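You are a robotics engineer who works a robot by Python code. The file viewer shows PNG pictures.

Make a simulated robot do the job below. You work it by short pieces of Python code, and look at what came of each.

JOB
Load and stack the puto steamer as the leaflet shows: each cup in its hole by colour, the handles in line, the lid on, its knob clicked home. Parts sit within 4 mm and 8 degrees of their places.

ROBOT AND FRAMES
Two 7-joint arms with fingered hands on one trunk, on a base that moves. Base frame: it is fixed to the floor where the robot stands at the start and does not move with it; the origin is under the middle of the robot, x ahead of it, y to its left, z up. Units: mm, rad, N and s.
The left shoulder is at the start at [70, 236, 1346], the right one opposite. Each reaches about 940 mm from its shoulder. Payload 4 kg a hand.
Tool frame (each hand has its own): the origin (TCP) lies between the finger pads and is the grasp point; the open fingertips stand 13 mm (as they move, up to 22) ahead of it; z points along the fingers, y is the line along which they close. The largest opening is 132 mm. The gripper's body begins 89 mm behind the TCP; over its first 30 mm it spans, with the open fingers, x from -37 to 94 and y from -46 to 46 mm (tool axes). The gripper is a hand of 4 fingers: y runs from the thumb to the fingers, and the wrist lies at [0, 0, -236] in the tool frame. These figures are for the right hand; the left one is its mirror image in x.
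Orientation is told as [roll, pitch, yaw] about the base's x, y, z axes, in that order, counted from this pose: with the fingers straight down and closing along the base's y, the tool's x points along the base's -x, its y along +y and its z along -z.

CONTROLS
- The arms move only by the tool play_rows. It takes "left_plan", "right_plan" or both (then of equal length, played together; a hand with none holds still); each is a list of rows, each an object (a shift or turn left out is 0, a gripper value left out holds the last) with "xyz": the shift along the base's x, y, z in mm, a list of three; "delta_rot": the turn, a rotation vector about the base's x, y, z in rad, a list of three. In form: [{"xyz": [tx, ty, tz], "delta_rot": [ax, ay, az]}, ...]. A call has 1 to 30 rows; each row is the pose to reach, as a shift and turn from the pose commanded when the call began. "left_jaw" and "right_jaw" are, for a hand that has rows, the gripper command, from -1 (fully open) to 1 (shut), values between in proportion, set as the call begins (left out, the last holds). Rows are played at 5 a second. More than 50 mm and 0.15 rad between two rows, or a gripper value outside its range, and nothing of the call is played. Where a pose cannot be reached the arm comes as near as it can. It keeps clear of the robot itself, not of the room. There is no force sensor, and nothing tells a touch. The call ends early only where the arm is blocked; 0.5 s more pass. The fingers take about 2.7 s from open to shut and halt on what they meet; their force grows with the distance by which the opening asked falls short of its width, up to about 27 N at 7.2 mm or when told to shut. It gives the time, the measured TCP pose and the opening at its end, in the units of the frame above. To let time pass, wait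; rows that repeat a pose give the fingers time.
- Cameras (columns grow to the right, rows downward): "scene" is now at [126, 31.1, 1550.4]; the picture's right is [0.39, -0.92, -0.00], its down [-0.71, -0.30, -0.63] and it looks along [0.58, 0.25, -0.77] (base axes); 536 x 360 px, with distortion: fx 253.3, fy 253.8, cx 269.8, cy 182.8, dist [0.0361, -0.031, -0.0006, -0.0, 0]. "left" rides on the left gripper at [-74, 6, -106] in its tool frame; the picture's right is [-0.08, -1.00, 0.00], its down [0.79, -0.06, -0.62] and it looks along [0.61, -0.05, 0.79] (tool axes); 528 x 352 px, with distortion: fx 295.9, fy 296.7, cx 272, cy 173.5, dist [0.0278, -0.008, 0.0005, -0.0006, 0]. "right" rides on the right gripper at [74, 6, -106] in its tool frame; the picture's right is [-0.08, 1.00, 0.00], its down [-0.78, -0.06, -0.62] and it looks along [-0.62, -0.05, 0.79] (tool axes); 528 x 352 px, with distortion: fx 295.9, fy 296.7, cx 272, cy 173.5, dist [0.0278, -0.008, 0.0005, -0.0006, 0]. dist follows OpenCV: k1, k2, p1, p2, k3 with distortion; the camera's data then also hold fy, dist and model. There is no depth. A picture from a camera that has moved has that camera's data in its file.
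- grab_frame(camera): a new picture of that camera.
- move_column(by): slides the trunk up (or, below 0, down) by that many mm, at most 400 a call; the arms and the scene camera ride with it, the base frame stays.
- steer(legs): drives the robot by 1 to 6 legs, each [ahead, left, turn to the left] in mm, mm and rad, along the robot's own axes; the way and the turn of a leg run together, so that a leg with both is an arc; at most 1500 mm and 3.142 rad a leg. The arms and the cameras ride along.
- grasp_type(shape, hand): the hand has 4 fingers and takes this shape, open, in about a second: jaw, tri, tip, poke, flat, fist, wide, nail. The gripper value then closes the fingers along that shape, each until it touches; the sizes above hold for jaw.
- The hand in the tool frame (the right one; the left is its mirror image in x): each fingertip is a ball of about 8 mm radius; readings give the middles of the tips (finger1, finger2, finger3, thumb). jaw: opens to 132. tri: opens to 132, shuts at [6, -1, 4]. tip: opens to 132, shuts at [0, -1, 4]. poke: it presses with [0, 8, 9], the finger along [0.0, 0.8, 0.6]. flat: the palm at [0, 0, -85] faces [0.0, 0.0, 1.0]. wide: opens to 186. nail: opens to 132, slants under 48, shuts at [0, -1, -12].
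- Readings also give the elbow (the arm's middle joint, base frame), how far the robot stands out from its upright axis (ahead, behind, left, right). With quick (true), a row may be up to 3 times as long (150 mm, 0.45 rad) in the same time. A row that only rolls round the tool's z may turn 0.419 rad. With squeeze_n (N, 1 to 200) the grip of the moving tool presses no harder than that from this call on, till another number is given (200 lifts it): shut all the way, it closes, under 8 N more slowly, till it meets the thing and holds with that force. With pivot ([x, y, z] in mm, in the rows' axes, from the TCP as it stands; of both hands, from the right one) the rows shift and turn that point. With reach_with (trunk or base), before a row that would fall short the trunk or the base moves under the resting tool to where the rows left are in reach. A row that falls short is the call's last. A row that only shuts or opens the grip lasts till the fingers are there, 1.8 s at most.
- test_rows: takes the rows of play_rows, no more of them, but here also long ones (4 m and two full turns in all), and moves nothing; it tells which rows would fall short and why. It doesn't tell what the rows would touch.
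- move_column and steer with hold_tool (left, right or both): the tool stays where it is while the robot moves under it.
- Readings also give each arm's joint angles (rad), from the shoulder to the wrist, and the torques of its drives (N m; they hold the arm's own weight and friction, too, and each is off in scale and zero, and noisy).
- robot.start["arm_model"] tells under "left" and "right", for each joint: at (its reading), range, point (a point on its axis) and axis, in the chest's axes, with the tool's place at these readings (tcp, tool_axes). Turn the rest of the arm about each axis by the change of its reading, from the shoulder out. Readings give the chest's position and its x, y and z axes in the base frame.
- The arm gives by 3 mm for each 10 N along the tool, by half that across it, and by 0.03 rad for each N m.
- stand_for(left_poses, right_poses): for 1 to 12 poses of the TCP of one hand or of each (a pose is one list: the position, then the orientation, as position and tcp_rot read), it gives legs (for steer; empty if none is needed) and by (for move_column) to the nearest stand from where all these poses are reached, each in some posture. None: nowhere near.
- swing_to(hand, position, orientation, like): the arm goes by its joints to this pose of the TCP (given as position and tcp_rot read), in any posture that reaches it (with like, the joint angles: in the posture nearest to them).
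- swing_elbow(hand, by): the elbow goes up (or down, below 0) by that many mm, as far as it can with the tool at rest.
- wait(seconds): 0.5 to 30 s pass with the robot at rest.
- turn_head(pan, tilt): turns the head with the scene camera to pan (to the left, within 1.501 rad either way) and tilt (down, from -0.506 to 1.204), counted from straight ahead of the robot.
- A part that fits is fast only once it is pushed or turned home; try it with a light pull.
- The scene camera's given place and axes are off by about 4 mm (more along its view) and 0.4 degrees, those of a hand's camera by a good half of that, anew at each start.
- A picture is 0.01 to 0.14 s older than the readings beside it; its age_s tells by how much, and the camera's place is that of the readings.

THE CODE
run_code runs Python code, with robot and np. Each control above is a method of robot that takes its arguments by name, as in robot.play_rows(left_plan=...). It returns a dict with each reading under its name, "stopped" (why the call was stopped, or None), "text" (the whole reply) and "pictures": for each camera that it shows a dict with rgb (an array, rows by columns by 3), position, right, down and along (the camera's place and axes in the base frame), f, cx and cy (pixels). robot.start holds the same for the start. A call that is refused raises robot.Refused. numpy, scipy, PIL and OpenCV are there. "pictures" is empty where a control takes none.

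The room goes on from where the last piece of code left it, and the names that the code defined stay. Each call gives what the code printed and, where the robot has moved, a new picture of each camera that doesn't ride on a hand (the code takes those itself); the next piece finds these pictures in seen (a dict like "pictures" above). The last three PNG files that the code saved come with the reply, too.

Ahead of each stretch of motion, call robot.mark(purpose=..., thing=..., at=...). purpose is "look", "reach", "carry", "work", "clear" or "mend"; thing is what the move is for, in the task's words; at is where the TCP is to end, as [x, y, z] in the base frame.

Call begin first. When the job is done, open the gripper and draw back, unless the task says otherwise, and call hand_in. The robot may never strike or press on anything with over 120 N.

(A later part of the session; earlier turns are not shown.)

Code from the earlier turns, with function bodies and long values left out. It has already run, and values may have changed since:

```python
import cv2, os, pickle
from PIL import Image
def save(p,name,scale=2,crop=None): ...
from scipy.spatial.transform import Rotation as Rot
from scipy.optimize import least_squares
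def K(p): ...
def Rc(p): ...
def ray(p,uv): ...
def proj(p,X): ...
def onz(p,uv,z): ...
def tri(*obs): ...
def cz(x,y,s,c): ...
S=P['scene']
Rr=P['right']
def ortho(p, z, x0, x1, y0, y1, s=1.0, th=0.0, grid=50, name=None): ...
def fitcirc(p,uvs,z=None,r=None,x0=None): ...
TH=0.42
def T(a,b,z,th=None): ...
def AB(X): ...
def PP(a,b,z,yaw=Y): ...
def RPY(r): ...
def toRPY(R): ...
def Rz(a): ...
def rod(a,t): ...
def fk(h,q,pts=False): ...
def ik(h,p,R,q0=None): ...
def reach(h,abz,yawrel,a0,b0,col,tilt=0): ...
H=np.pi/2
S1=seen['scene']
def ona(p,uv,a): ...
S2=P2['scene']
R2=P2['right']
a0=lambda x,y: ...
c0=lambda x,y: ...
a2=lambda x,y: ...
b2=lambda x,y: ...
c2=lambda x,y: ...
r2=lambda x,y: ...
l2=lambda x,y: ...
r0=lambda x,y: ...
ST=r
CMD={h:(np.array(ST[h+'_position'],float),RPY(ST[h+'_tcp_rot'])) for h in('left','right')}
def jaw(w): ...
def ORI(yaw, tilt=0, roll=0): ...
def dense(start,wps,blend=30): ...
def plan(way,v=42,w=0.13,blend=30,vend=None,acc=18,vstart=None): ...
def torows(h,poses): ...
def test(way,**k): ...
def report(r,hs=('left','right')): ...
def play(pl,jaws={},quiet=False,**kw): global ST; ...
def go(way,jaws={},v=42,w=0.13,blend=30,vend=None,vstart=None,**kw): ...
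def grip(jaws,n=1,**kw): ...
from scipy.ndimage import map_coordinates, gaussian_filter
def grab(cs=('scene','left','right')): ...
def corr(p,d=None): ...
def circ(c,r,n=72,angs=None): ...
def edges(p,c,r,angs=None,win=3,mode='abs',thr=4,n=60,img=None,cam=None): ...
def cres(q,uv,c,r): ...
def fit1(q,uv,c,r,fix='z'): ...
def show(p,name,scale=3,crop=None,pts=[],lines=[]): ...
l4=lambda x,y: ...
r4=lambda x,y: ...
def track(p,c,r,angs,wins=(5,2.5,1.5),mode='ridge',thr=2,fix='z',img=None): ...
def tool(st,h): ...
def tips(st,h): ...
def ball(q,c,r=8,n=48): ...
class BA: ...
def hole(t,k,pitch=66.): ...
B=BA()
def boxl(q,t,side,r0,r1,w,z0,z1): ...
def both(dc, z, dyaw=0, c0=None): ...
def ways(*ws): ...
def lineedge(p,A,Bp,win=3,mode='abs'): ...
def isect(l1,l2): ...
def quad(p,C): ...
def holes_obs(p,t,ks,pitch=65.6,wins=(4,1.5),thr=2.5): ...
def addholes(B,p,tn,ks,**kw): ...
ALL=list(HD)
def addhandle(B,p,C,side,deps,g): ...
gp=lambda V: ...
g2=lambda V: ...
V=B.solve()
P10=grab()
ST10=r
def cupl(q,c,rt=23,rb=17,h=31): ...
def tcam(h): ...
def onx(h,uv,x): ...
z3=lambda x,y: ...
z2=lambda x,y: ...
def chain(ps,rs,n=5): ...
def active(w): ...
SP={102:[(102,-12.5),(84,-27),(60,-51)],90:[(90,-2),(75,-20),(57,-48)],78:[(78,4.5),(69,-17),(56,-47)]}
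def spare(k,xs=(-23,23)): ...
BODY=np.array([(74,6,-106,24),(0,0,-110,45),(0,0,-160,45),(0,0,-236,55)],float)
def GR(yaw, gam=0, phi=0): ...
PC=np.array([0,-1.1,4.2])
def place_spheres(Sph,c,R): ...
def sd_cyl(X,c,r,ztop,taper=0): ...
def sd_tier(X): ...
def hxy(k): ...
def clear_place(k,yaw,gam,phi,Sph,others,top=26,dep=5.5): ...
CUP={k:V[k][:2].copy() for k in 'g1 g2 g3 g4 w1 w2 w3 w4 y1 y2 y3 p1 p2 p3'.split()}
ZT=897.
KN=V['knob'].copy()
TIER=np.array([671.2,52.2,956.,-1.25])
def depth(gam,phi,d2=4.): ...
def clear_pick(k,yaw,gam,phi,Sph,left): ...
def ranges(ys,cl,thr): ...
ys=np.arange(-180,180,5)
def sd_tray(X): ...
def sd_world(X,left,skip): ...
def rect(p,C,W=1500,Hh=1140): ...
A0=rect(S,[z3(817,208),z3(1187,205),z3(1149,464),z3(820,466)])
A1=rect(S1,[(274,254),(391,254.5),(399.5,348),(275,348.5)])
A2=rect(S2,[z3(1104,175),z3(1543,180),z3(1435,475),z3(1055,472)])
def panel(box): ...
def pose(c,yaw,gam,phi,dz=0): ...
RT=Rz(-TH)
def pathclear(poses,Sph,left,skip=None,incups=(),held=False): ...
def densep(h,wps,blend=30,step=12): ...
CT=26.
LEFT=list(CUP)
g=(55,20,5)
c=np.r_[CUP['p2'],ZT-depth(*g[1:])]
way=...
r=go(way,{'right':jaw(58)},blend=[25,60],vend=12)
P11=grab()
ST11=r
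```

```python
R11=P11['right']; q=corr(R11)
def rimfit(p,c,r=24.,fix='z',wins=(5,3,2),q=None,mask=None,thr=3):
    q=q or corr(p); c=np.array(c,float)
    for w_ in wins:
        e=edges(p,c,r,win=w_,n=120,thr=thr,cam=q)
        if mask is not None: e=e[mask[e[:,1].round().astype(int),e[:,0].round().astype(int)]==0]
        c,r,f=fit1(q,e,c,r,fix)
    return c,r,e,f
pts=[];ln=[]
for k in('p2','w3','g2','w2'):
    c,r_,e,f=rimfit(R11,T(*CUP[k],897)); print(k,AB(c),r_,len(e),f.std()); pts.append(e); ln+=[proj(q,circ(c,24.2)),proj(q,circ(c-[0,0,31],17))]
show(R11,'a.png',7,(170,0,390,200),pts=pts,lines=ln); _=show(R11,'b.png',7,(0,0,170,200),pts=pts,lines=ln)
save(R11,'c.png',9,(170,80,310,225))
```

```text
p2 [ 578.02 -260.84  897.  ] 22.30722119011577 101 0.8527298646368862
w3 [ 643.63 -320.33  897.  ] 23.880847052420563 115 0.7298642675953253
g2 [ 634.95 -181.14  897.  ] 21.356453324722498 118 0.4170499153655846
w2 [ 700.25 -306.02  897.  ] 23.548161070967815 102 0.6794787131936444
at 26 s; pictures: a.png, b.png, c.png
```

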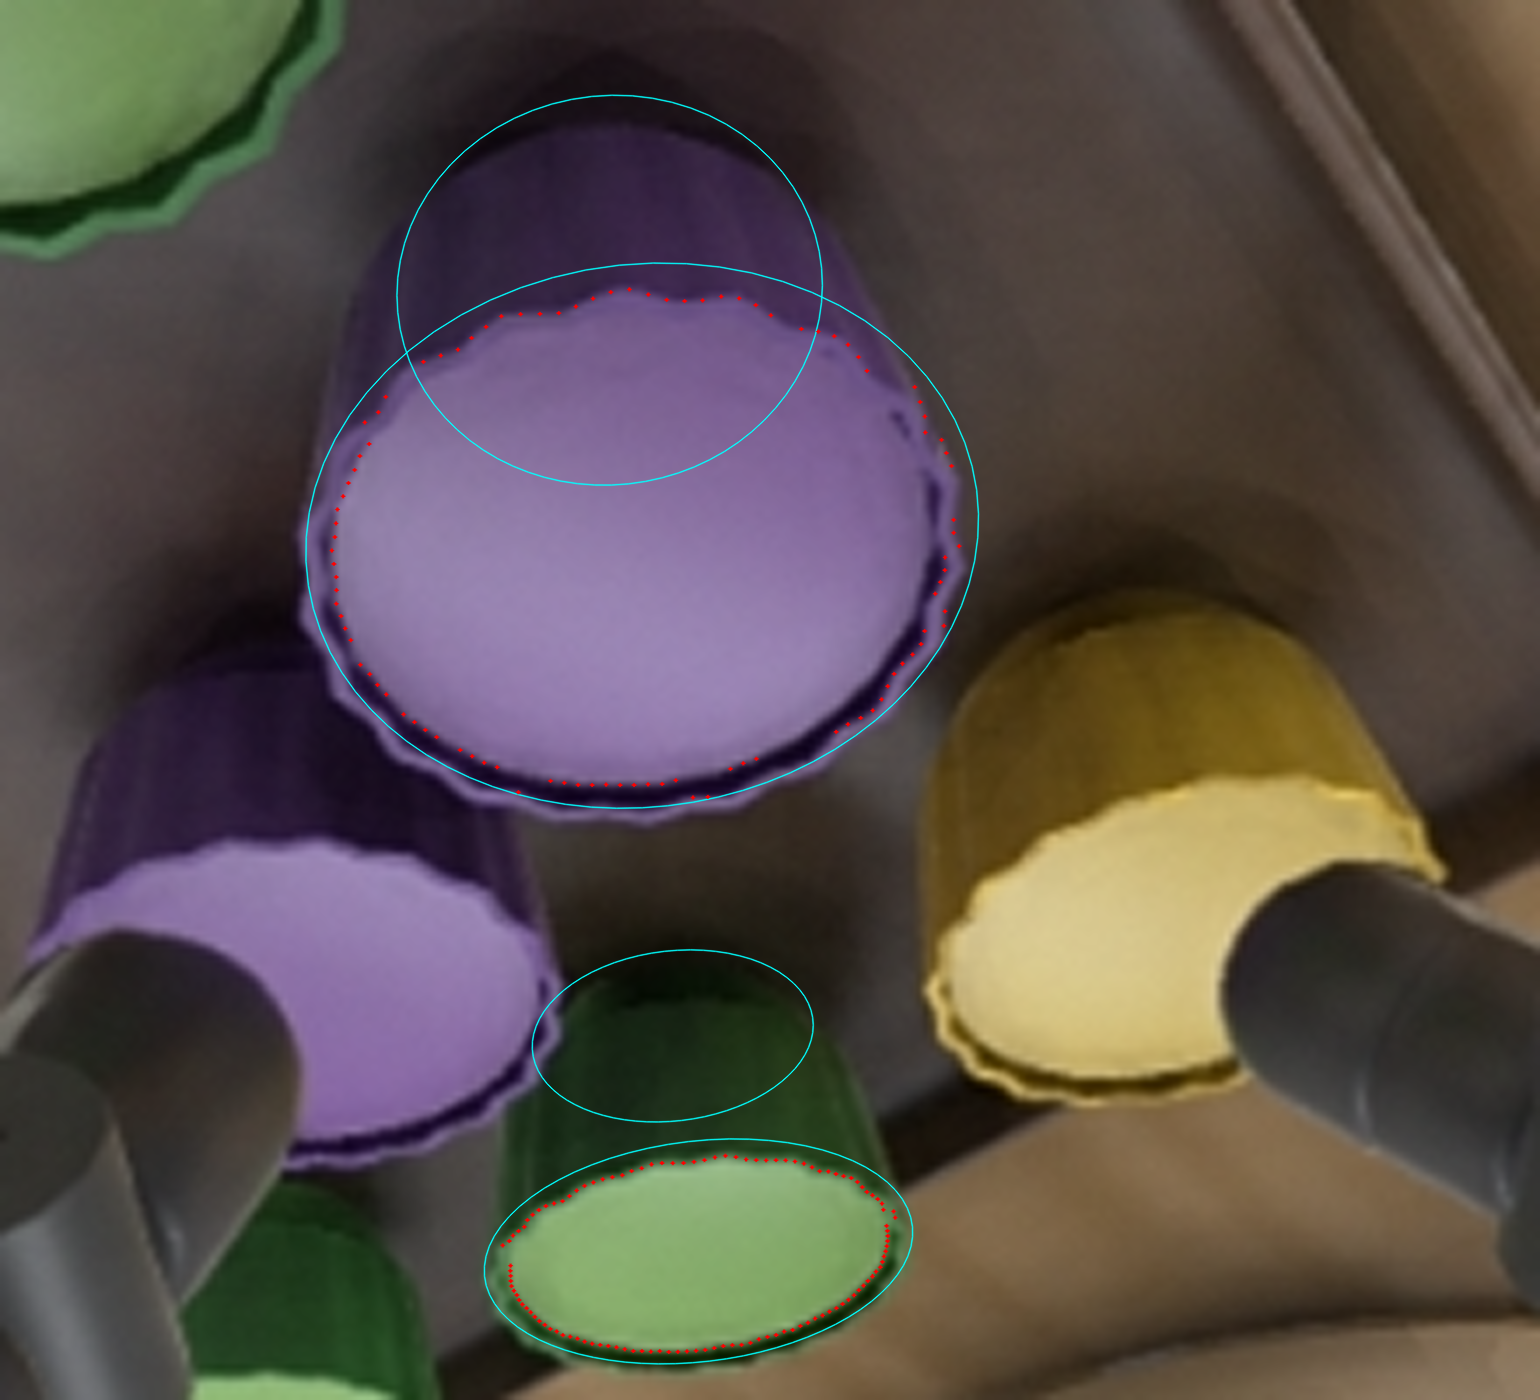

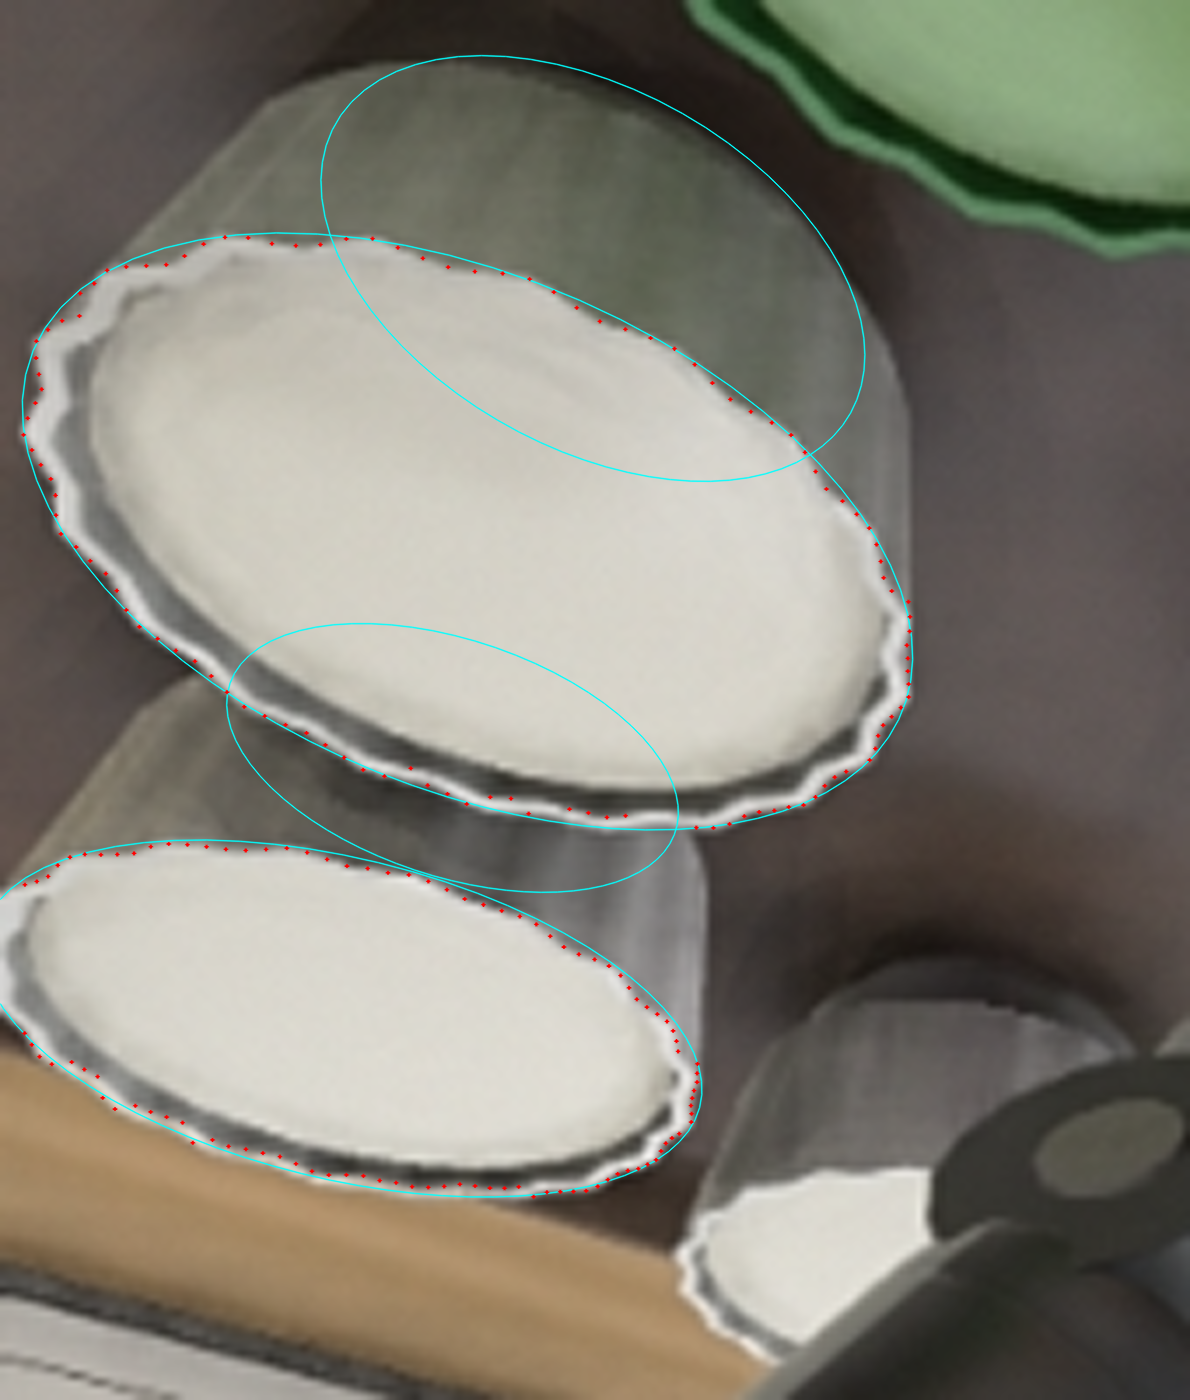

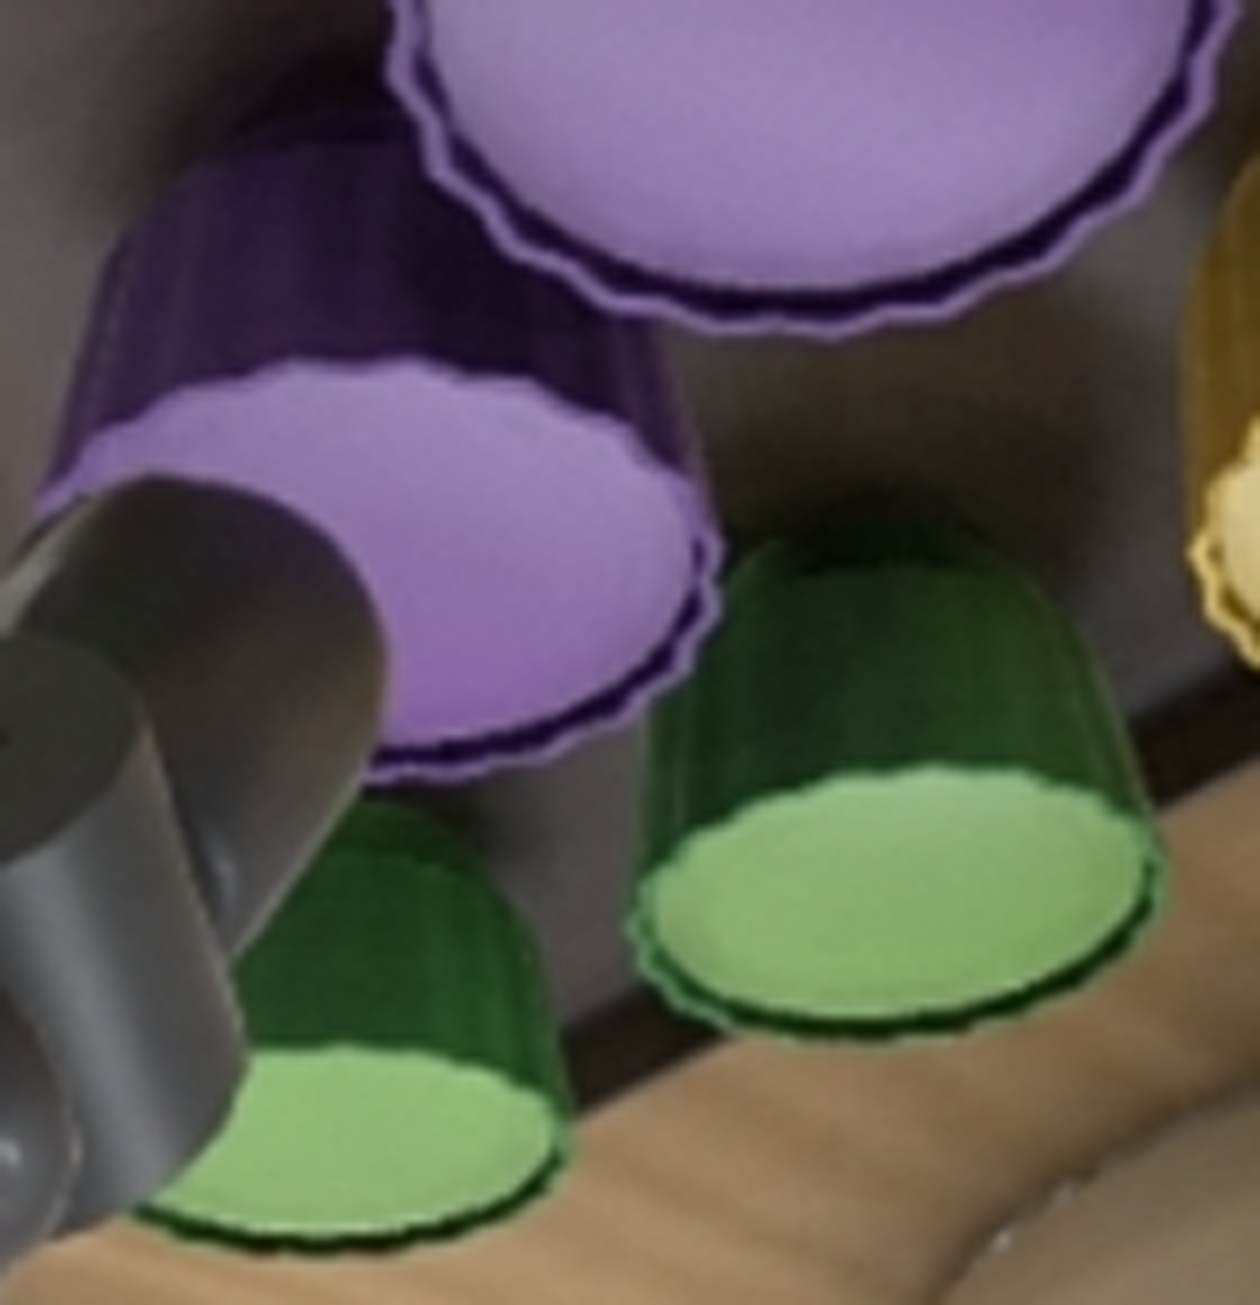

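```python
COLW={'p':[.3,0,.7],'g':[.1,.9,0],'y':[.5,.5,0],'w':[.2,.3,.5]}
def rimedges(p,q,c,r,col,win=2.5,n=100,mask=None,ax=None):
    im=gaussian_filter(p['rgb'].astype(float)@np.array(COLW[col]),.5); Hh,W=im.shape
    t=np.linspace(0,2*np.pi,n,endpoint=False); D=np.c_[np.cos(t),np.sin(t),0*t]
    if ax is not None: D=D@ax.T
    U=proj(q,c+r*D); Tn=np.roll(U,-1,0)-np.roll(U,1,0); Nn=np.c_[Tn[:,1],-Tn[:,0]]; Nn/=np.linalg.norm(Nn,axis=1)[:,None]
    Nn*=np.sign(((U-proj(q,c))*Nn).sum(1))[:,None]
    sc=p['f']/np.linalg.norm(c-q['position']); wp=max(1.6,win*sc); s=np.arange(-wp,wp+.01,.1)
    xy=U[:,None]+s[None,:,None]*Nn[:,None]; pr=map_coordinates(im,[xy[...,1],xy[...,0]],order=3,mode='nearest'); g=-np.gradient(pr,.1,axis=1); out=[]
    for i in range(n):
        if xy[i].min()<1 or xy[i,:,0].max()>W-2 or xy[i,:,1].max()>Hh-2: continue
        if mask is not None and mask[xy[i,:,1].round().astype(int),xy[i,:,0].round().astype(int)].any(): continue
        gi=g[i]; pk=np.where((gi[1:-1]>gi[:-2])&(gi[1:-1]>=gi[2:])&(gi[1:-1]>max(4,.22*gi.max())))[0]+1
        if len(pk): out.append(xy[i,pk[-1]])
    return np.array(out).reshape(-1,2)
def handmask(p,w,h='right',grow=2.):
    q=tcam(h); m=np.zeros(p['rgb'].shape[:2],np.uint8); Sph=np.vstack([active(w),spare(102)])
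    for s_ in Sph:
        if s_[2]<-62: continue
        U=ball(q,s_[:3]*([-1,1,1] if h=='left' else 1),s_[3]+grow+(2 if s_[2]<-8 else 0)); 
        if abs(U).max()<1500: cv2.fillPoly(m,[U.round().astype(np.int32)],1)
    return m
def cupfit(p,c,col,r=23.8,fix='z',wins=(4,2.5,1.8),q=None,mask=None):
    q=q or corr(p); c=np.array(c,float)
    for w_ in wins:
        e=rimedges(p,q,c,r,col,w_,mask=mask)
        if len(e)<25: return None
        c,r,f=fit1(q,e,c,r,fix)
    sc=p['f']/np.linalg.norm(c-q['position']); ok=abs(f)<max(.6,.9*sc)
    return c,r,e[ok],f[ok]
m11=handmask(R11,58); pts=[];ln=[]; F={}
for k in('p2','w3','g2','w2','p1','y1','g1','w1'):
    o=cupfit(R11,T(*CUP[k],897)+T(2,-2,0),k[0],mask=m11)
    if o is None: continue
    c,r_,e,f=o; F[k]=o; print(k,AB(c),round(r_,2),len(e),f.std().round(2)); pts.append(e); ln+=[proj(q,circ(c,r_))]
def sub(k,uvs):
    c=F[k][0]; s=least_squares(lambda x:cres(q,np.array(uvs),c-[0,0,x[0]],x[1]),[22,20]); print(k,s.x,s.fun.round(1))
b7=lambda x,y:cz(x,y,7,(0,0)); a7=lambda x,y:cz(x,y,7,(170,0))
sub('w3',[b7(*u) for u in[(270,100),(400,62),(550,80),(700,150),(830,280),(905,400)]])
sub('p2',[a7(*u) for u in[(370,275),(440,185),(530,135),(620,122),(720,140),(810,200)]])
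sub('y1',[a7(*u) for u in[(925,790),(965,695),(1060,630),(1170,608),(1260,630),(1320,672)]])
sub('w1',[b7(*u) for u in[(765,1050),(850,1003),(930,1000),(1020,1012)]])
sub('w1',[b7(*u) for u in[(815,1010),(880,968),(950,958),(1030,975),(1100,1015)]])
im=show(R11,None,4,(0,0,396,230),pts=pts,lines=ln+[proj(q,circ(F[k][0]-[0,0,dz],rr)) for k in('w1','g2','y1') for dz,rr in((22,21),(31,16))]); Image.fromarray(im).save('a.png')
save((R11['rgb']*(1-.5*m11[...,None])).astype(np.uint8),'b.png',2)
```

```text
p2 [ 579.79 -259.98  897.  ] 23.97 96 0.58
w3 [ 643.68 -320.32  897.  ] 23.92 95 0.57
g2 [ 635.23 -181.38  897.  ] 21.65 87 0.43
w2 [ 701.02 -306.1   897.  ] 24.01 84 0.37
p1 [ 633.95 -242.47  897.  ] 24.02 64 0.37
y1 [ 569.43 -190.72  897.  ] 24.11 66 0.36
g1 [ 701.68 -185.46  897.  ] 20.7 63 0.27
w3 [22.57 21.13] [-0.1 -0.3 -0.7 -0.3  1.7 -0.1]
p2 [25.03 20.26] [ 0.7  0.6  0.1 -0.1 -0.5 -0.8]
y1 [25.26 20.13] [-0.4 -0.8 -0.5  0.2  1.4 -0.1]
Traceback (most recent call last):
  File "code38", line 42, in <module>
    sub('w1',[b7(*u) for u in[(765,1050),(850,1003),(930,1000),(1020,1012)]])
    ~~~^^^^^^^^^^^^^^^^^^^^^^^^^^^^^^^^^^^^^^^^^^^^^^^^^^^^^^^^^^^^^^^^^^^^^^
  File "code38", line 37, in sub
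    c=F[k][0]; s=least_squares(lambda x:cres(q,np.array(uvs),c-[0,0,x[0]],x[1]),[22,20]); print(k,s.x,s.fun.round(1))
      ~^^^
KeyError: 'w1'
at 26 s; pictures: none, as the robot has not moved
```

```python
for k in('g2','g1'):
    o=cupfit(R11,T(*CUP[k],897)+T(2,0,0),k[0],r=24,fix='zr',wins=(5,5,5,3),mask=m11); F[k]=o; print(k,AB(o[0]))
c9=lambda x,y:cz(x,y,9,(170,80))
sub('g2',[c9(*u) for u in[(660,665),(740,600),(880,570),(980,575),(1050,615)]])
sub('g2',[c9(*u) for u in[(735,575),(800,530),(880,513),(960,520),(1010,555)]])
sub('y1',[a7(*u) for u in[(1020,640),(1080,600),(1160,587),(1230,600)]])
sub('p1',[a7(*u) for u in[(75,760),(130,700),(200,675),(300,668)]])
sub('p1',[a7(*u) for u in[(150,690),(220,650),(290,637)]])
im=dict(R11); im['rgb']=(255*(R11['rgb']/255.)**.6).astype(np.uint8)
_=show(im,'a.png',7,(160,70,390,230),lines=[proj(q,circ(F[k][0]-[0,0,dz],rr))[18:72] for k in('p1','g2','y1') for dz,rr in((0,24),(24,20.6),(32,16))])
save(im,'b.png',7,(160,70,390,230))
```

```text
g2 [ 636.76 -179.14  897.  ]
g1 [ 703.5  -188.59  897.  ]
g2 [22.81 20.67] [-0.5 -0.3  0.3 -0.1  0.7]
g2 [32.48 15.88] [ 1.2  0.2 -0.3 -0.9 -0.4]
y1 [30.51 17.63] [ 0.7 -0.4 -0.2 -0.1]
p1 [22.23 22.12] [ 0.2 -0.5  0.   0.3]
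p1 [31.87 16.39] [-0.1  0.3 -0.2]
at 26 s; pictures: a.png, b.png
```

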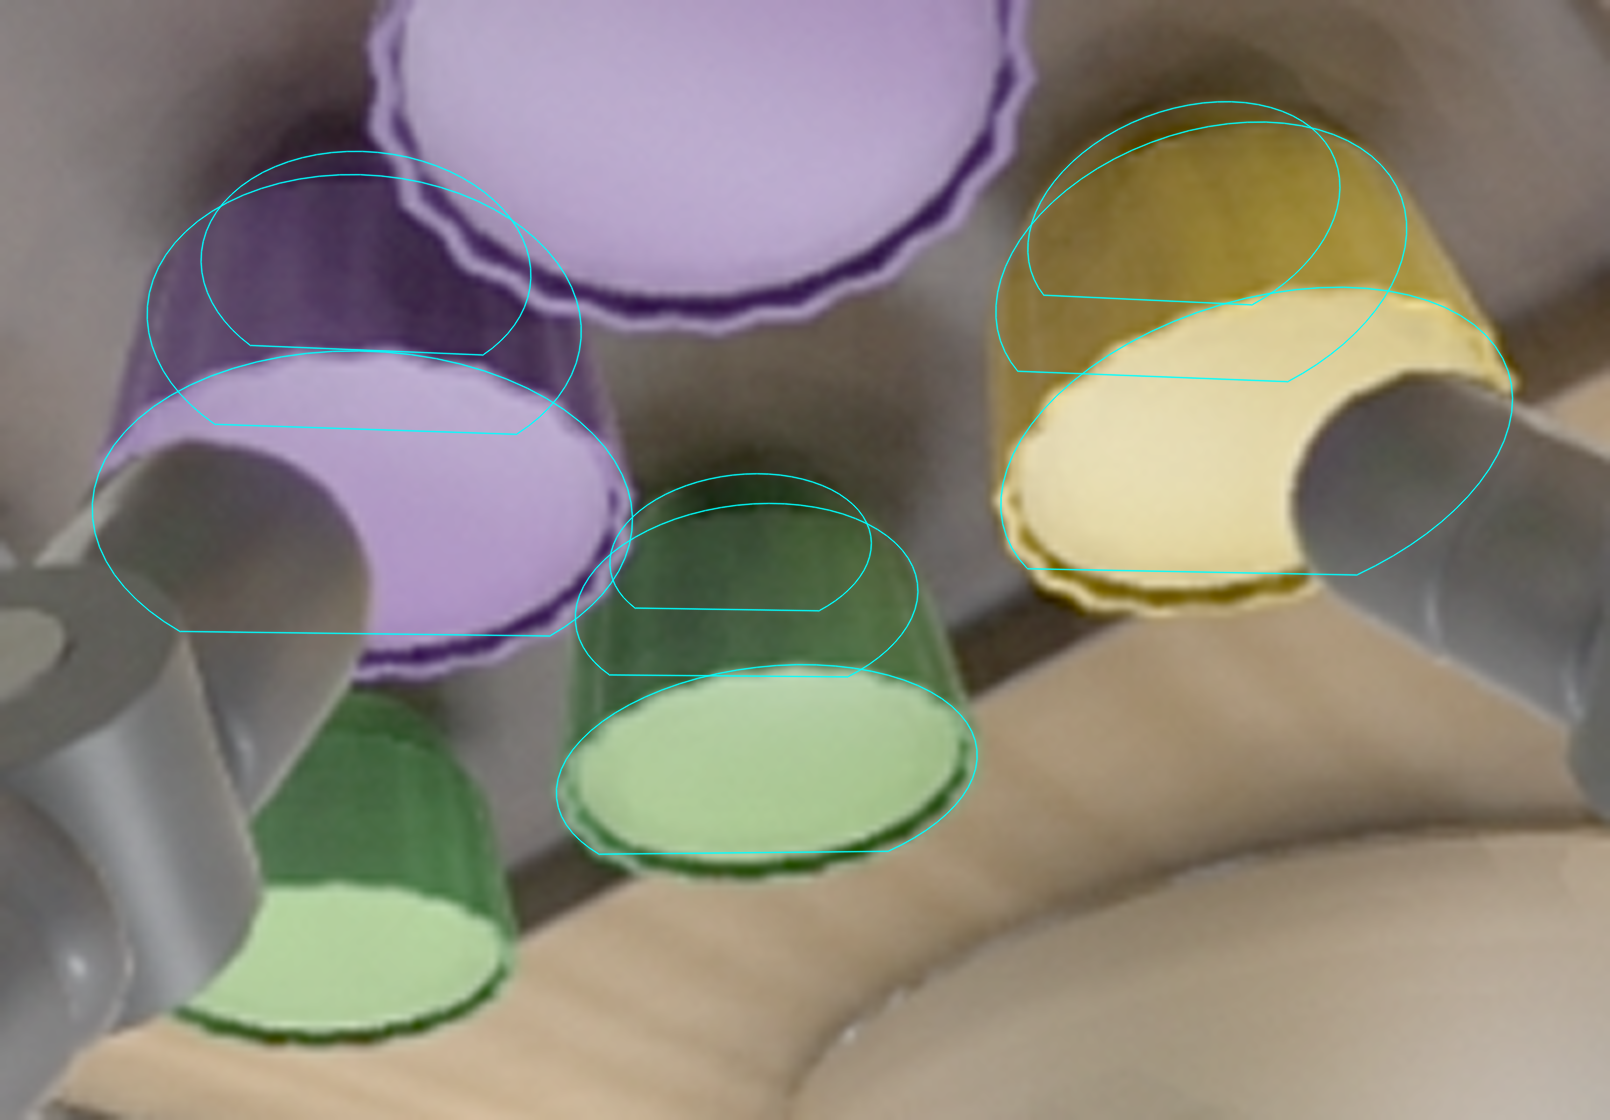

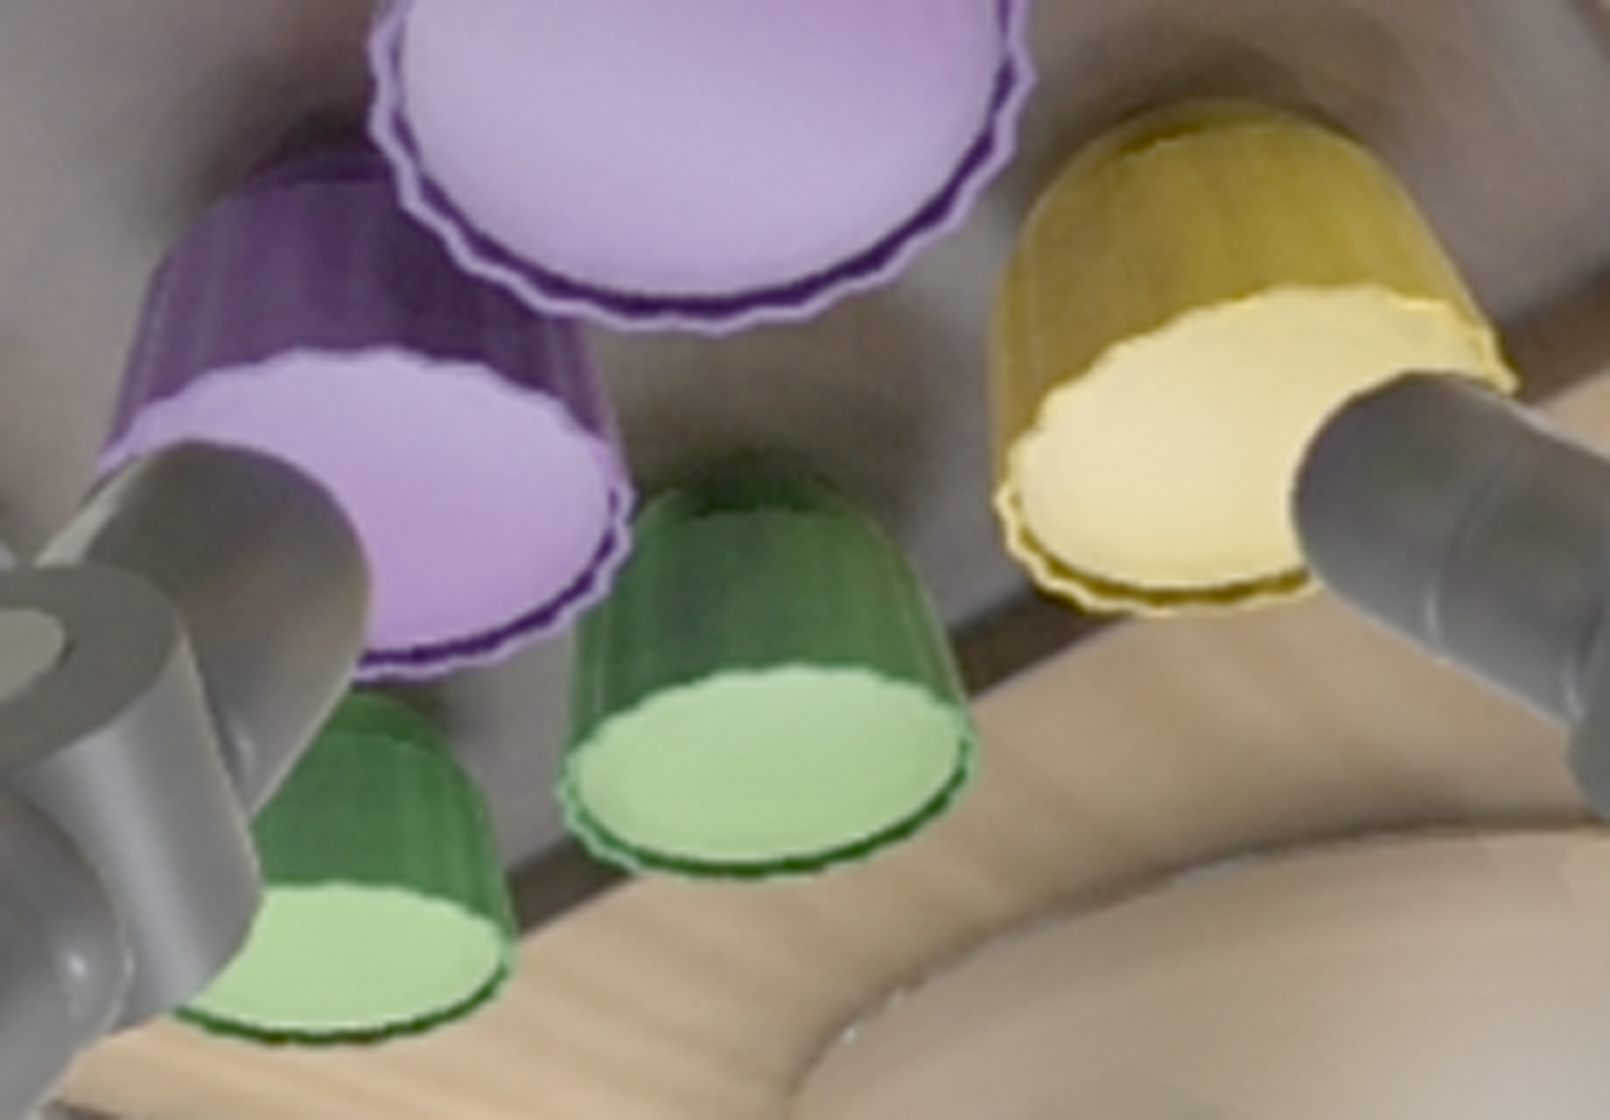

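```python
def fuse(p,st,h):
    # mean of the two independent noisy readings of the same pose: camera's and TCP's
    m=globals()['TC_'+h]; pt,Rt=tool(st,h); Rm=Rc(m)
    Rt2=Rc(p).T@Rm; pt2=np.array(p['position'])-Rt2@m['position']
    R=Rot.from_matrix(np.array([Rt,Rt2])).mean().as_matrix(); pc=(pt+Rt@m['position']+p['position'])/2
    q=dict(p); q['position']=pc; q['right'],q['down'],q['along']=Rm@R.T; q['tcp']=(pc-R@m['position'],R); return q
def look(cs=('right',)):
    o=grab(cs)
    for c in o:
        if c!='scene': o[c]=fuse(o[c],ST,c)
    return o
R11f=fuse(R11,ST11,'right'); o=cupfit(R11f,F['p2'][0],'p',mask=m11); print(AB(o[0]),o[1],AB(R11f['tcp'][0]-CMD['right'][0]))
CUP['p2']=AB(o[0])[:2]; c=np.r_[CUP['p2'],ZT-depth(*g[1:])]
off=CMD['right'][0]-R11f['tcp'][0]
tp=pose(c,*g); tp=(tp[0]+off,tp[1]); print(AB(tp[0]))
r=go({'right':[(tp[0]+[0,0,25],tp[1]),tp]},v=22,blend=10,vend=7)
Pa=look(); 
r=grip({'right':jaw(42)},squeeze_n=8); print(r['right_fingertips'])
Pb=look()
save(np.hstack([Pa['right']['rgb'],Pb['right']['rgb']]),'a.png',1.5)
```

```text
[ 579.49 -260.08  897.  ] 23.962820207316412 [ 0.66 -0.68 -1.51]
[ 577.39 -260.17  896.92]
right abz [ 577.03 -260.75  895.9 ] err [-0.37 -0.58 -1.02] rot err [-2. -0.  2.] open 58.1
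t 27.5 stopped None chest [ 171.09  225.43 1346.  ]
right abz [ 577.25 -260.74  896.  ] err [-0.14 -0.57 -0.92] rot err [-2. -0.  2.] open 42.9
t 29.0 stopped None chest [ 171.27  225.35 1345.9 ]
[[23.4, 95.5, -6.4], [0.2, 27.5, 4.1], [-23.2, 94.0, -4.0], [-0.5, -30.7, 3.6]]
at 29 s; pictures: scene, a.png
```

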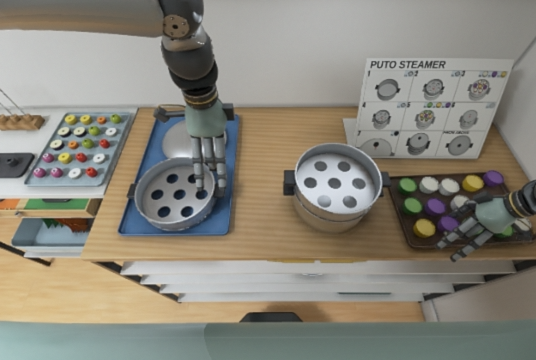

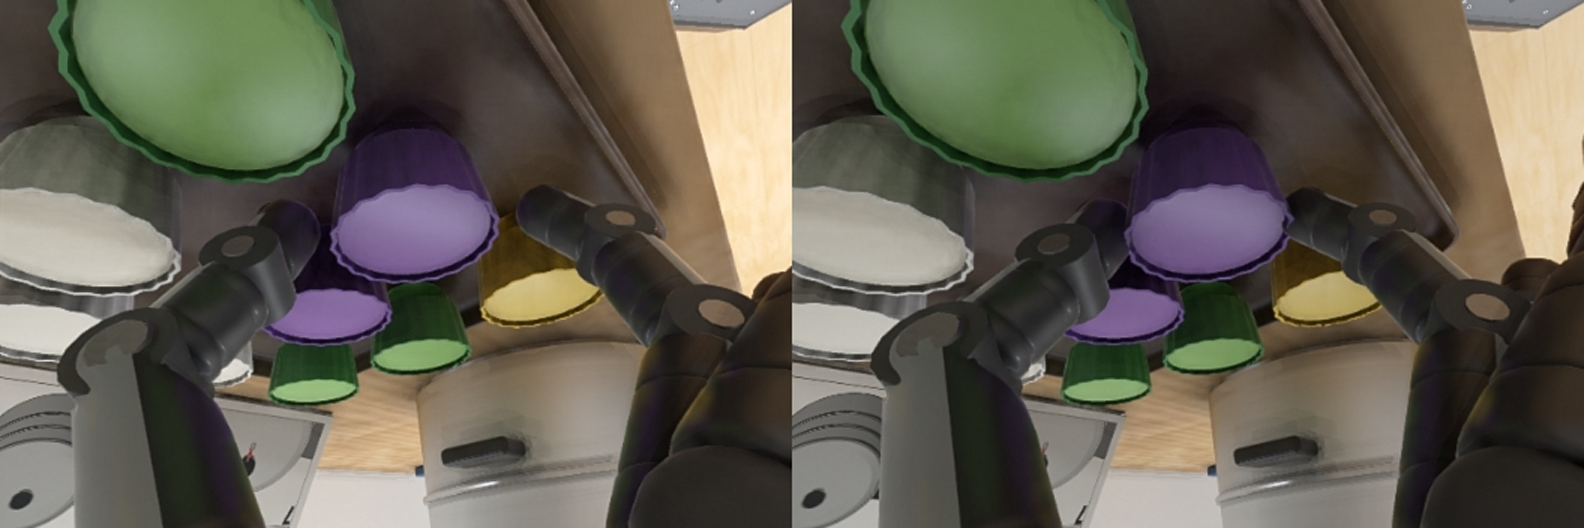

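```python
print(pathclear([CMD['right']],np.vstack([spare(78),spare(90)]),LEFT,'p2'))
robot.mark(purpose='carry',thing='purple cup into the right hole of the lower tier',at=list(T(670,-14,980)))
p0=CMD['right']
r=go({'right':[(p0[0]+[0,0,45],p0[1]),pose([600,-215,1040],65,20,5)]},v=36,blend=25,vstart=8); print(r['right_fingertips'])
Pc=look(('right','left'))
save(np.hstack([Pb['right']['rgb'],Pc['right']['rgb']]),'a.png',1.5)
```

```text
[12.75]
right abz [ 596.92 -216.19 1045.8 ] err [-1.8  -0.17  1.78] rot err [-4.  1. -2.] open 42.2
t 30.9 stopped None chest [ 171.45  225.49 1345.9 ]
[[22.7, 92.4, -4.7], [-0.3, 29.5, 4.7], [-23.0, 90.3, -3.7], [0.2, -30.9, 3.6]]
at 31 s; pictures: scene, a.png
```

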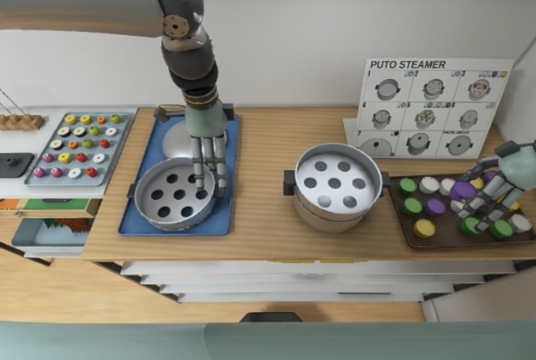

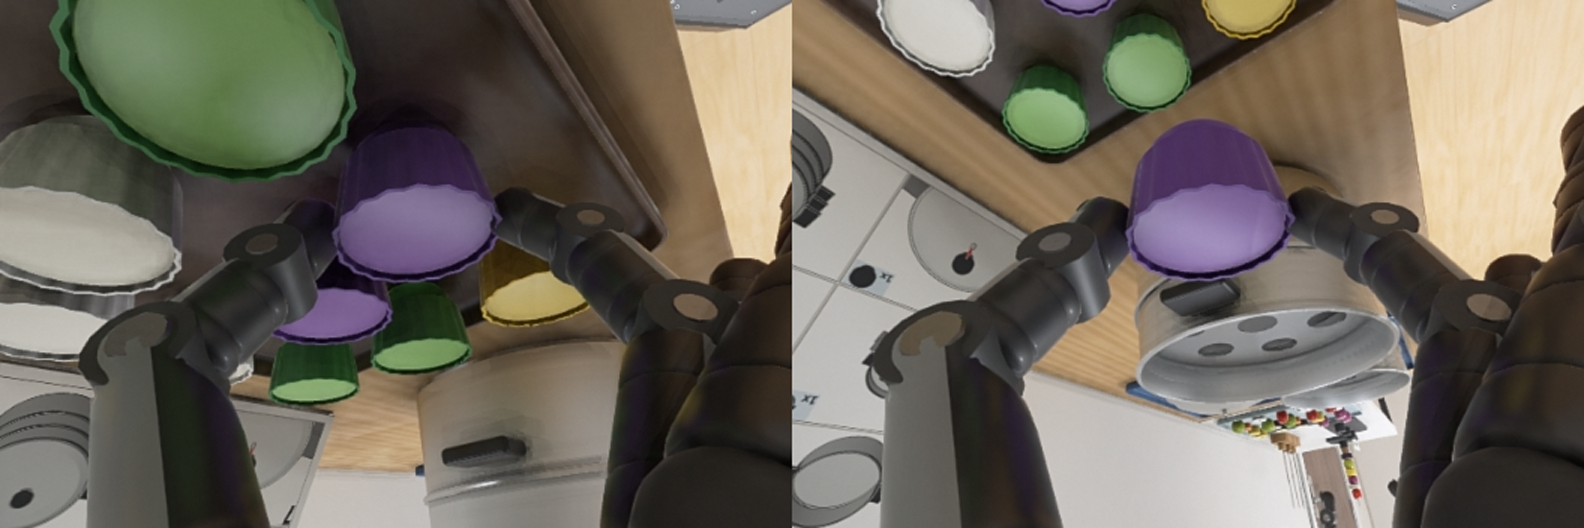

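```python
SP[96]=[(96,-7),(79.5,-23.5),(58.5,-49.5)]; SP[90]=[(90.5,-3.5),(75.5,-20.5),(57,-48)]
RC=23.95
def inhand(p,w=43,col='p',c0=None,up=None,free=True):
    # rim centre and axis of the held cup in the tool frame
    q=tcam('right'); m=handmask(p,w,grow=0.5); c=np.array(c0,float); up=np.array(up,float)
    def ax(u):
        u=u/np.linalg.norm(u); x=np.cross([0,1,0],u); x/=np.linalg.norm(x); return np.c_[x,np.cross(u,x),u]
    A0=ax(up); x=np.r_[c,0,0]
    def loc(x):
        A=Rot.from_rotvec([x[3],x[4],0]).as_matrix()@A0; qq=dict(q); qq['position']=(q['position']-x[:3])@A; qq['right'],qq['down'],qq['along']=Rc(q)@A; return qq,A
    for w_ in(4,2.5,1.8):
        qq,A=loc(x); e=rimedges(p,qq,np.zeros(3),RC,col,w_,n=160,mask=m)
        s=least_squares(lambda x:np.r_[cres(loc(x)[0],e,np.zeros(3),RC),x[3:]*(20 if free else 1e4)],x,loss='soft_l1',f_scale=1.); x=s.x
    qq,A=loc(x); return x[:3],A[:,2],np.degrees(x[3:]),len(e),[proj(qq,circ([0,0,-dz],rr)) for dz,rr in((0,RC),(24,20.6),(32,16))],e
def nominal(gam,phi):
    R=GR(0,gam,phi); up=R.T@[0,0,1.]; return PC+up*depth(gam,phi),up
c0,up=nominal(20,5); print('nominal',c0,up)
for Pn in(Pa,Pb,Pc):
    for fr in(False,True):
        o=inhand(Pn['right'],58 if Pn is Pa else 43,'p',c0,up,fr); print(o[:4])
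show(Pc['right'],'a.png',7,(190,60,370,210),pts=[o[5]],lines=o[4])
act=np.vstack([active(44),active(53)])
S1_=np.vstack([act,spare(90),spare(96),spare(102)]); S2_=np.vstack([act,spare(96),spare(102)])
for top in(24,25.5,27): print(top,ranges(ys,[clear_place('r',y,20,5,S1_,[],top=top,dep=depth(20,5)) for y in ys],0))
for phi in (4,6,8,10):
  for gam in(0,10,15,20,25,30):
    dep=depth(gam,phi); f=lambda o:ranges(ys,[clear_place('l',y,gam,phi,S2_,o,top=25.5,dep=dep) for y in ys],1.5)
    print(phi,gam,'all:',f(['c','bl','fl']),'| none:',f([]),'| centre',round(clear_place('c',0,gam,phi,S2_,[],top=25.5,dep=dep),1))
```

```text
nominal [-1.92 -0.64 -1.05] [-0.34  0.08 -0.94]
(array([-2.23, -0.47, -0.13]), array([-0.34,  0.08, -0.94]), array([0., 0.]), 160)
(array([-2.04, -0.44, -0.4 ]), array([-0.35,  0.08, -0.93]), array([0.1 , 0.24]), 160)
(array([-2.54,  0.03,  0.3 ]), array([-0.34,  0.08, -0.94]), array([-0.,  0.]), 117)
(array([-2.26,  0.  , -0.09]), array([-0.35,  0.07, -0.94]), array([-0.55,  0.27]), 114)
(array([-3.68, -0.47,  2.42]), array([-0.34,  0.08, -0.94]), array([ 0., -0.]), 109)
(array([-5.81, -0.94,  5.94]), array([-0.33,  0.14, -0.93]), array([ 3.64, -1.02]), 117)
24 -60..-60(2.4)
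25.5 -65..-55(3.1)
27 -65..-55(3.5)
4 0 all:  | none:  | centre -2.7
4 10 all:  | none:  | centre -6.7
4 15 all:  | none: -75..-75(2.1) 120..120(1.6) | centre -7.3
4 20 all:  | none: -75..-75(1.6) 120..120(3.7) | centre -7.7
4 25 all: -80..-80(1.6) | none: -80..-80(2.2) 115..125(4.8) | centre -8.0
4 30 all:  | none: 115..125(5.2) | centre -8.3
6 0 all:  | none: -65..-65(1.8) 65..65(1.8) | centre -0.1
6 10 all:  | none: -75..-70(1.7) 60..60(1.7) | centre -4.5
6 15 all:  | none: -75..-75(2.9) | centre -6.6
6 20 all:  | none: -80..-75(2.1) 115..120(2.0) | centre -7.1
6 25 all: -85..-85(1.5) | none: -85..-80(2.9) 110..120(4.1) | centre -7.6
6 30 all: -85..-85(2.8) | none: -85..-85(2.8) 100..120(6.1) | centre -7.9
8 0 all:  | none: -70..-65(2.4) 65..70(2.4) | centre 1.6
8 10 all:  | none: -75..-70(3.1) 60..60(2.5) | centre -2.0
8 15 all: -95..-95(1.7) | none: -95..-95(1.7) -80..-75(3.1) 100..100(1.5) 115..115(1.8) | centre -4.5
8 20 all: -95..-85(2.1) | none: -95..-75(3.7) 100..115(2.7) | centre -6.5
8 25 all: -90..-85(3.2) | none: -90..-80(3.5) 100..115(3.9) | centre -7.1
8 30 all: -85..-85(2.3) | none: -85..-85(2.3) 100..115(5.6) | centre -7.6
10 0 all: -95..-95(2.2) 95..95(2.2) | none: -100..-95(2.2) -70..-65(3.1) 65..70(3.1) 95..100(2.2) | centre 3.2
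10 10 all: -95..-95(3.2) | none: -95..-95(3.2) -80..-70(3.4) 60..60(3.0) 95..100(2.4) | centre 0.5
10 15 all: -95..-90(2.8) | none: -95..-75(3.6) 55..55(2.3) 100..110(3.1) | centre -2.1
10 20 all: -90..-90(2.7) | none: -90..-75(3.8) 100..110(3.8) | centre -4.7
10 25 all: -85..-85(1.9) | none: -85..-80(2.8) 100..110(4.1) | centre -6.5
10 30 all:  | none: 100..115(4.5) | centre -7.1
at 31 s; pictures: a.png
```

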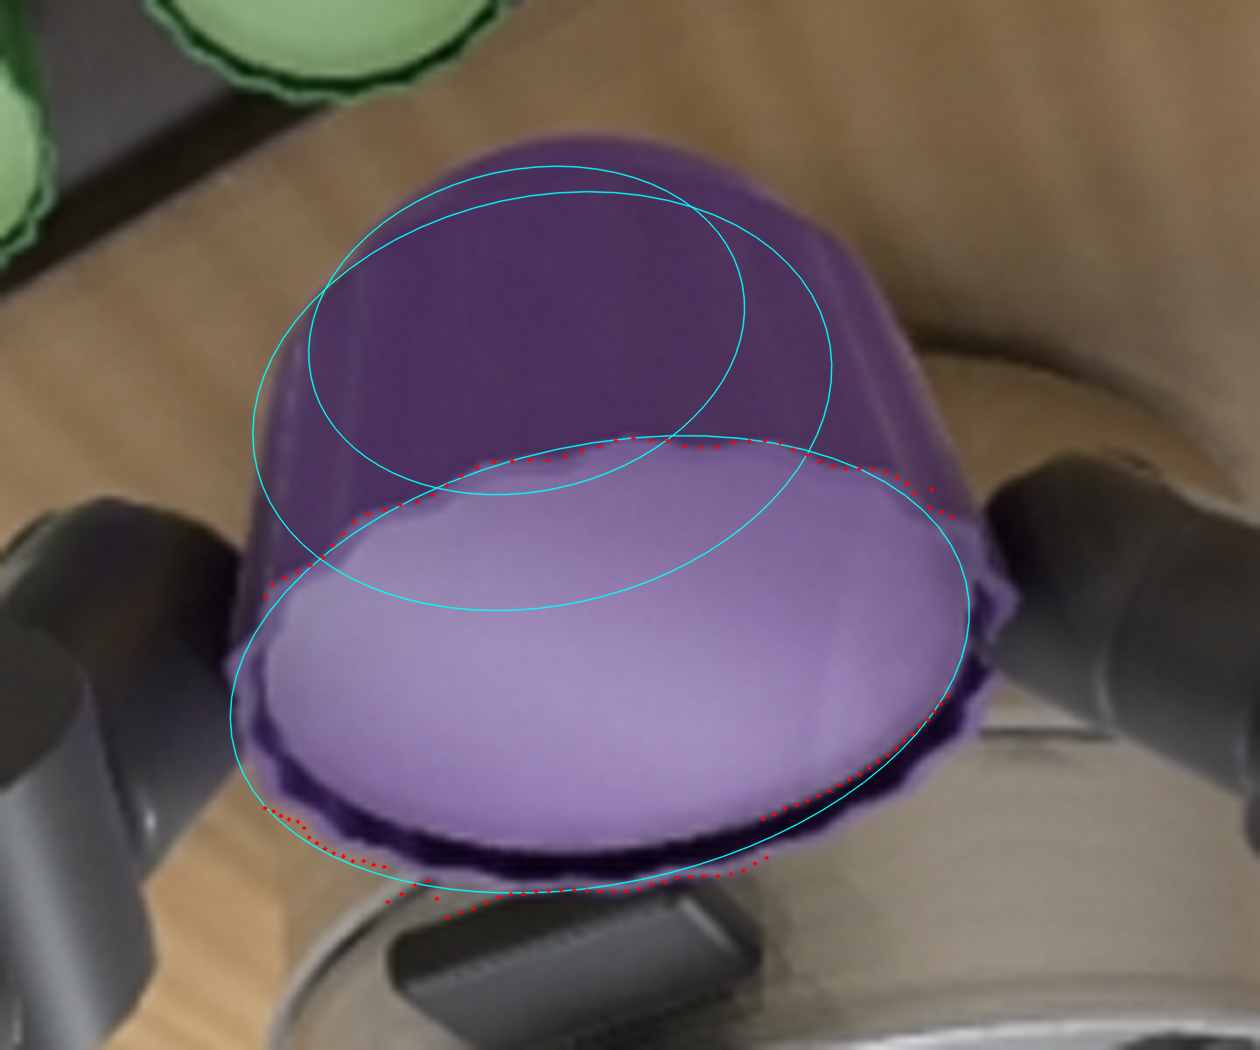

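```python
B.var('t1p',TIER)
o1=addholes(B,fuse(P10['left'],ST10,'left'),'t1p',['bl','fl','c','br','fr','r']);o2=addholes(B,fuse(P10['right'],ST10,'right'),'t1p',['bl','fl','c','br','fr','l'])
o3=addholes(B,P11['scene'],'t1p',ALL,wins=(2,1.2));o4=addholes(B,fuse(P11['left'],ST11,'left'),'t1p',['c','br','fr','r'],wins=(3,1.2))
# cup rims from the hand cameras, common height and radius
B.var('zt',897);B.var('rc',23.95)
def addcup(B,p,k,c,mask=None,**kw):
    o=cupfit(p,c,k[0],r=RC,fix='zr',mask=mask,**kw)
    if o is None or len(o[2])<45: return
    if 'c_'+k not in B.x0: B.var('c_'+k,AB(o[0])[:2])
    B.circle(p,o[2],['c_'+k,'zt','rc'],lambda V:(T(*V['c_'+k],V['zt'][0]),V['rc'][0]),sig=.5,neff=6); return AB(o[0])[:2].round(1).tolist(),len(o[2]),o[3].std().round(2)
m0=np.zeros((352,528),np.uint8); m0[:,415:]=1; m0[135:,:140]=1
for k in 'p2 w3 g2 w2 p1 y1'.split(): print(k,addcup(B,R11f,k,F[k][0],m11,wins=(2.5,1.8)))
for k in 'p2 w3 w2 g3 g4 w4 y2 y3 p3'.split(): print('R0',k,addcup(B,Rr,k,T(*V[k][:2],897),m0,wins=(5,3,2)))
for k in 'g1 g2 w1'.split(): print('R2',k,addcup(B,R2,k,T(*V[k][:2],897)+T(-2,0,0),wins=(5,3,2)))
for k in 'g3 w3'.split(): print('Ra',k,addcup(B,Pa['right'],k,T(*V[k][:2],897)+T(3,-1,0),handmask(Pa['right'],58),wins=(5,3,2)))
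print(addcup(B,Pa['right'],'p2',T(*CUP['p2'],897),handmask(Pa['right'],58)))
V=B.solve(); B.out(['scene','left','right','t1p','pot','pitch','hr','zt','rc']+[k for k in V if k.startswith('c_')])
```

```text
p2 ([579.5, -260.1], 96, np.float64(0.58))
w3 ([643.4, -320.4], 94, np.float64(0.54))
g2 ([636.6, -178.6], 75, np.float64(0.35))
w2 ([700.7, -306.3], 84, np.float64(0.37))
p1 ([633.6, -242.6], 64, np.float64(0.37))
y1 ([569.2, -191.0], 65, np.float64(0.35))
R0 p2 ([579.2, -258.6], 73, np.float64(0.21))
R0 w3 ([643.1, -319.2], 97, np.float64(0.19))
R0 w2 ([700.5, -305.0], 98, np.float64(0.18))
R0 g3 ([575.8, -323.0], 86, np.float64(0.31))
R0 g4 ([568.9, -400.3], 92, np.float64(0.23))
R0 w4 ([582.2, -456.6], 92, np.float64(0.17))
R0 y2 ([714.3, -382.7], 72, np.float64(0.18))
R0 y3 ([645.5, -456.6], 88, np.float64(0.2))
R0 p3 None
R2 g1 ([704.3, -181.4], 89, np.float64(0.25))
R2 g2 ([636.4, -176.0], 84, np.float64(0.28))
R2 w1 ([707.4, -247.3], 93, np.float64(0.22))
Ra g3 ([575.7, -323.5], 62, np.float64(1.11))
Ra w3 ([643.7, -320.1], 47, np.float64(0.49))
([579.3, -259.3], 98, np.float64(0.62))
scene [ 1.83 -3.35  0.68 -0.75  2.88 -4.99] +- [1.16 1.52 1.29 2.02 1.51 1.19]
left [ 0.14 -1.76 -3.29  1.76 -2.27  0.43] +- [0.6  0.85 1.07 1.02 1.32 1.22]
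right [-2.36  0.3   2.87  4.81  0.95 -1.51] +- [0.58 0.86 1.   0.97 1.29 1.08]
t1p [671.14  51.95 956.65  -1.38] +- [0.66 0.64 1.29 0.11]
pot [671.24  52.29 943.43] +- [0.56 0.52 1.3 ]
pitch [65.72] +- [0.11]
hr [18.16] +- [0.04]
zt [896.63] +- [1.17]
rc [24.04] +- [0.08]
c_p2 [ 579.39 -259.05] +- [0.65 0.67]
c_w3 [ 643.64 -319.7 ] +- [0.78 0.73]
c_g2 [ 636.63 -177.33] +- [0.7  0.72]
c_w2 [ 701.   -305.42] +- [0.91 0.76]
c_p1 [ 633.67 -241.62] +- [0.75 0.71]
c_y1 [ 568.99 -189.84] +- [0.65 0.74]
c_g3 [ 575.74 -323.22] +- [0.69 0.71]
c_g4 [ 569.06 -400.64] +- [0.92 0.94]
c_w4 [ 582.4 -456.9] +- [1.02 1.05]
c_y2 [ 714.54 -383.03] +- [1.24 1.01]
c_y3 [ 645.67 -457.01] +- [1.13 1.12]
c_g1 [ 704.7  -182.62] +- [0.84 0.87]
c_w1 [ 707.78 -248.82] +- [0.89 0.99]
at 31 s; pictures: none, as the robot has not moved
```

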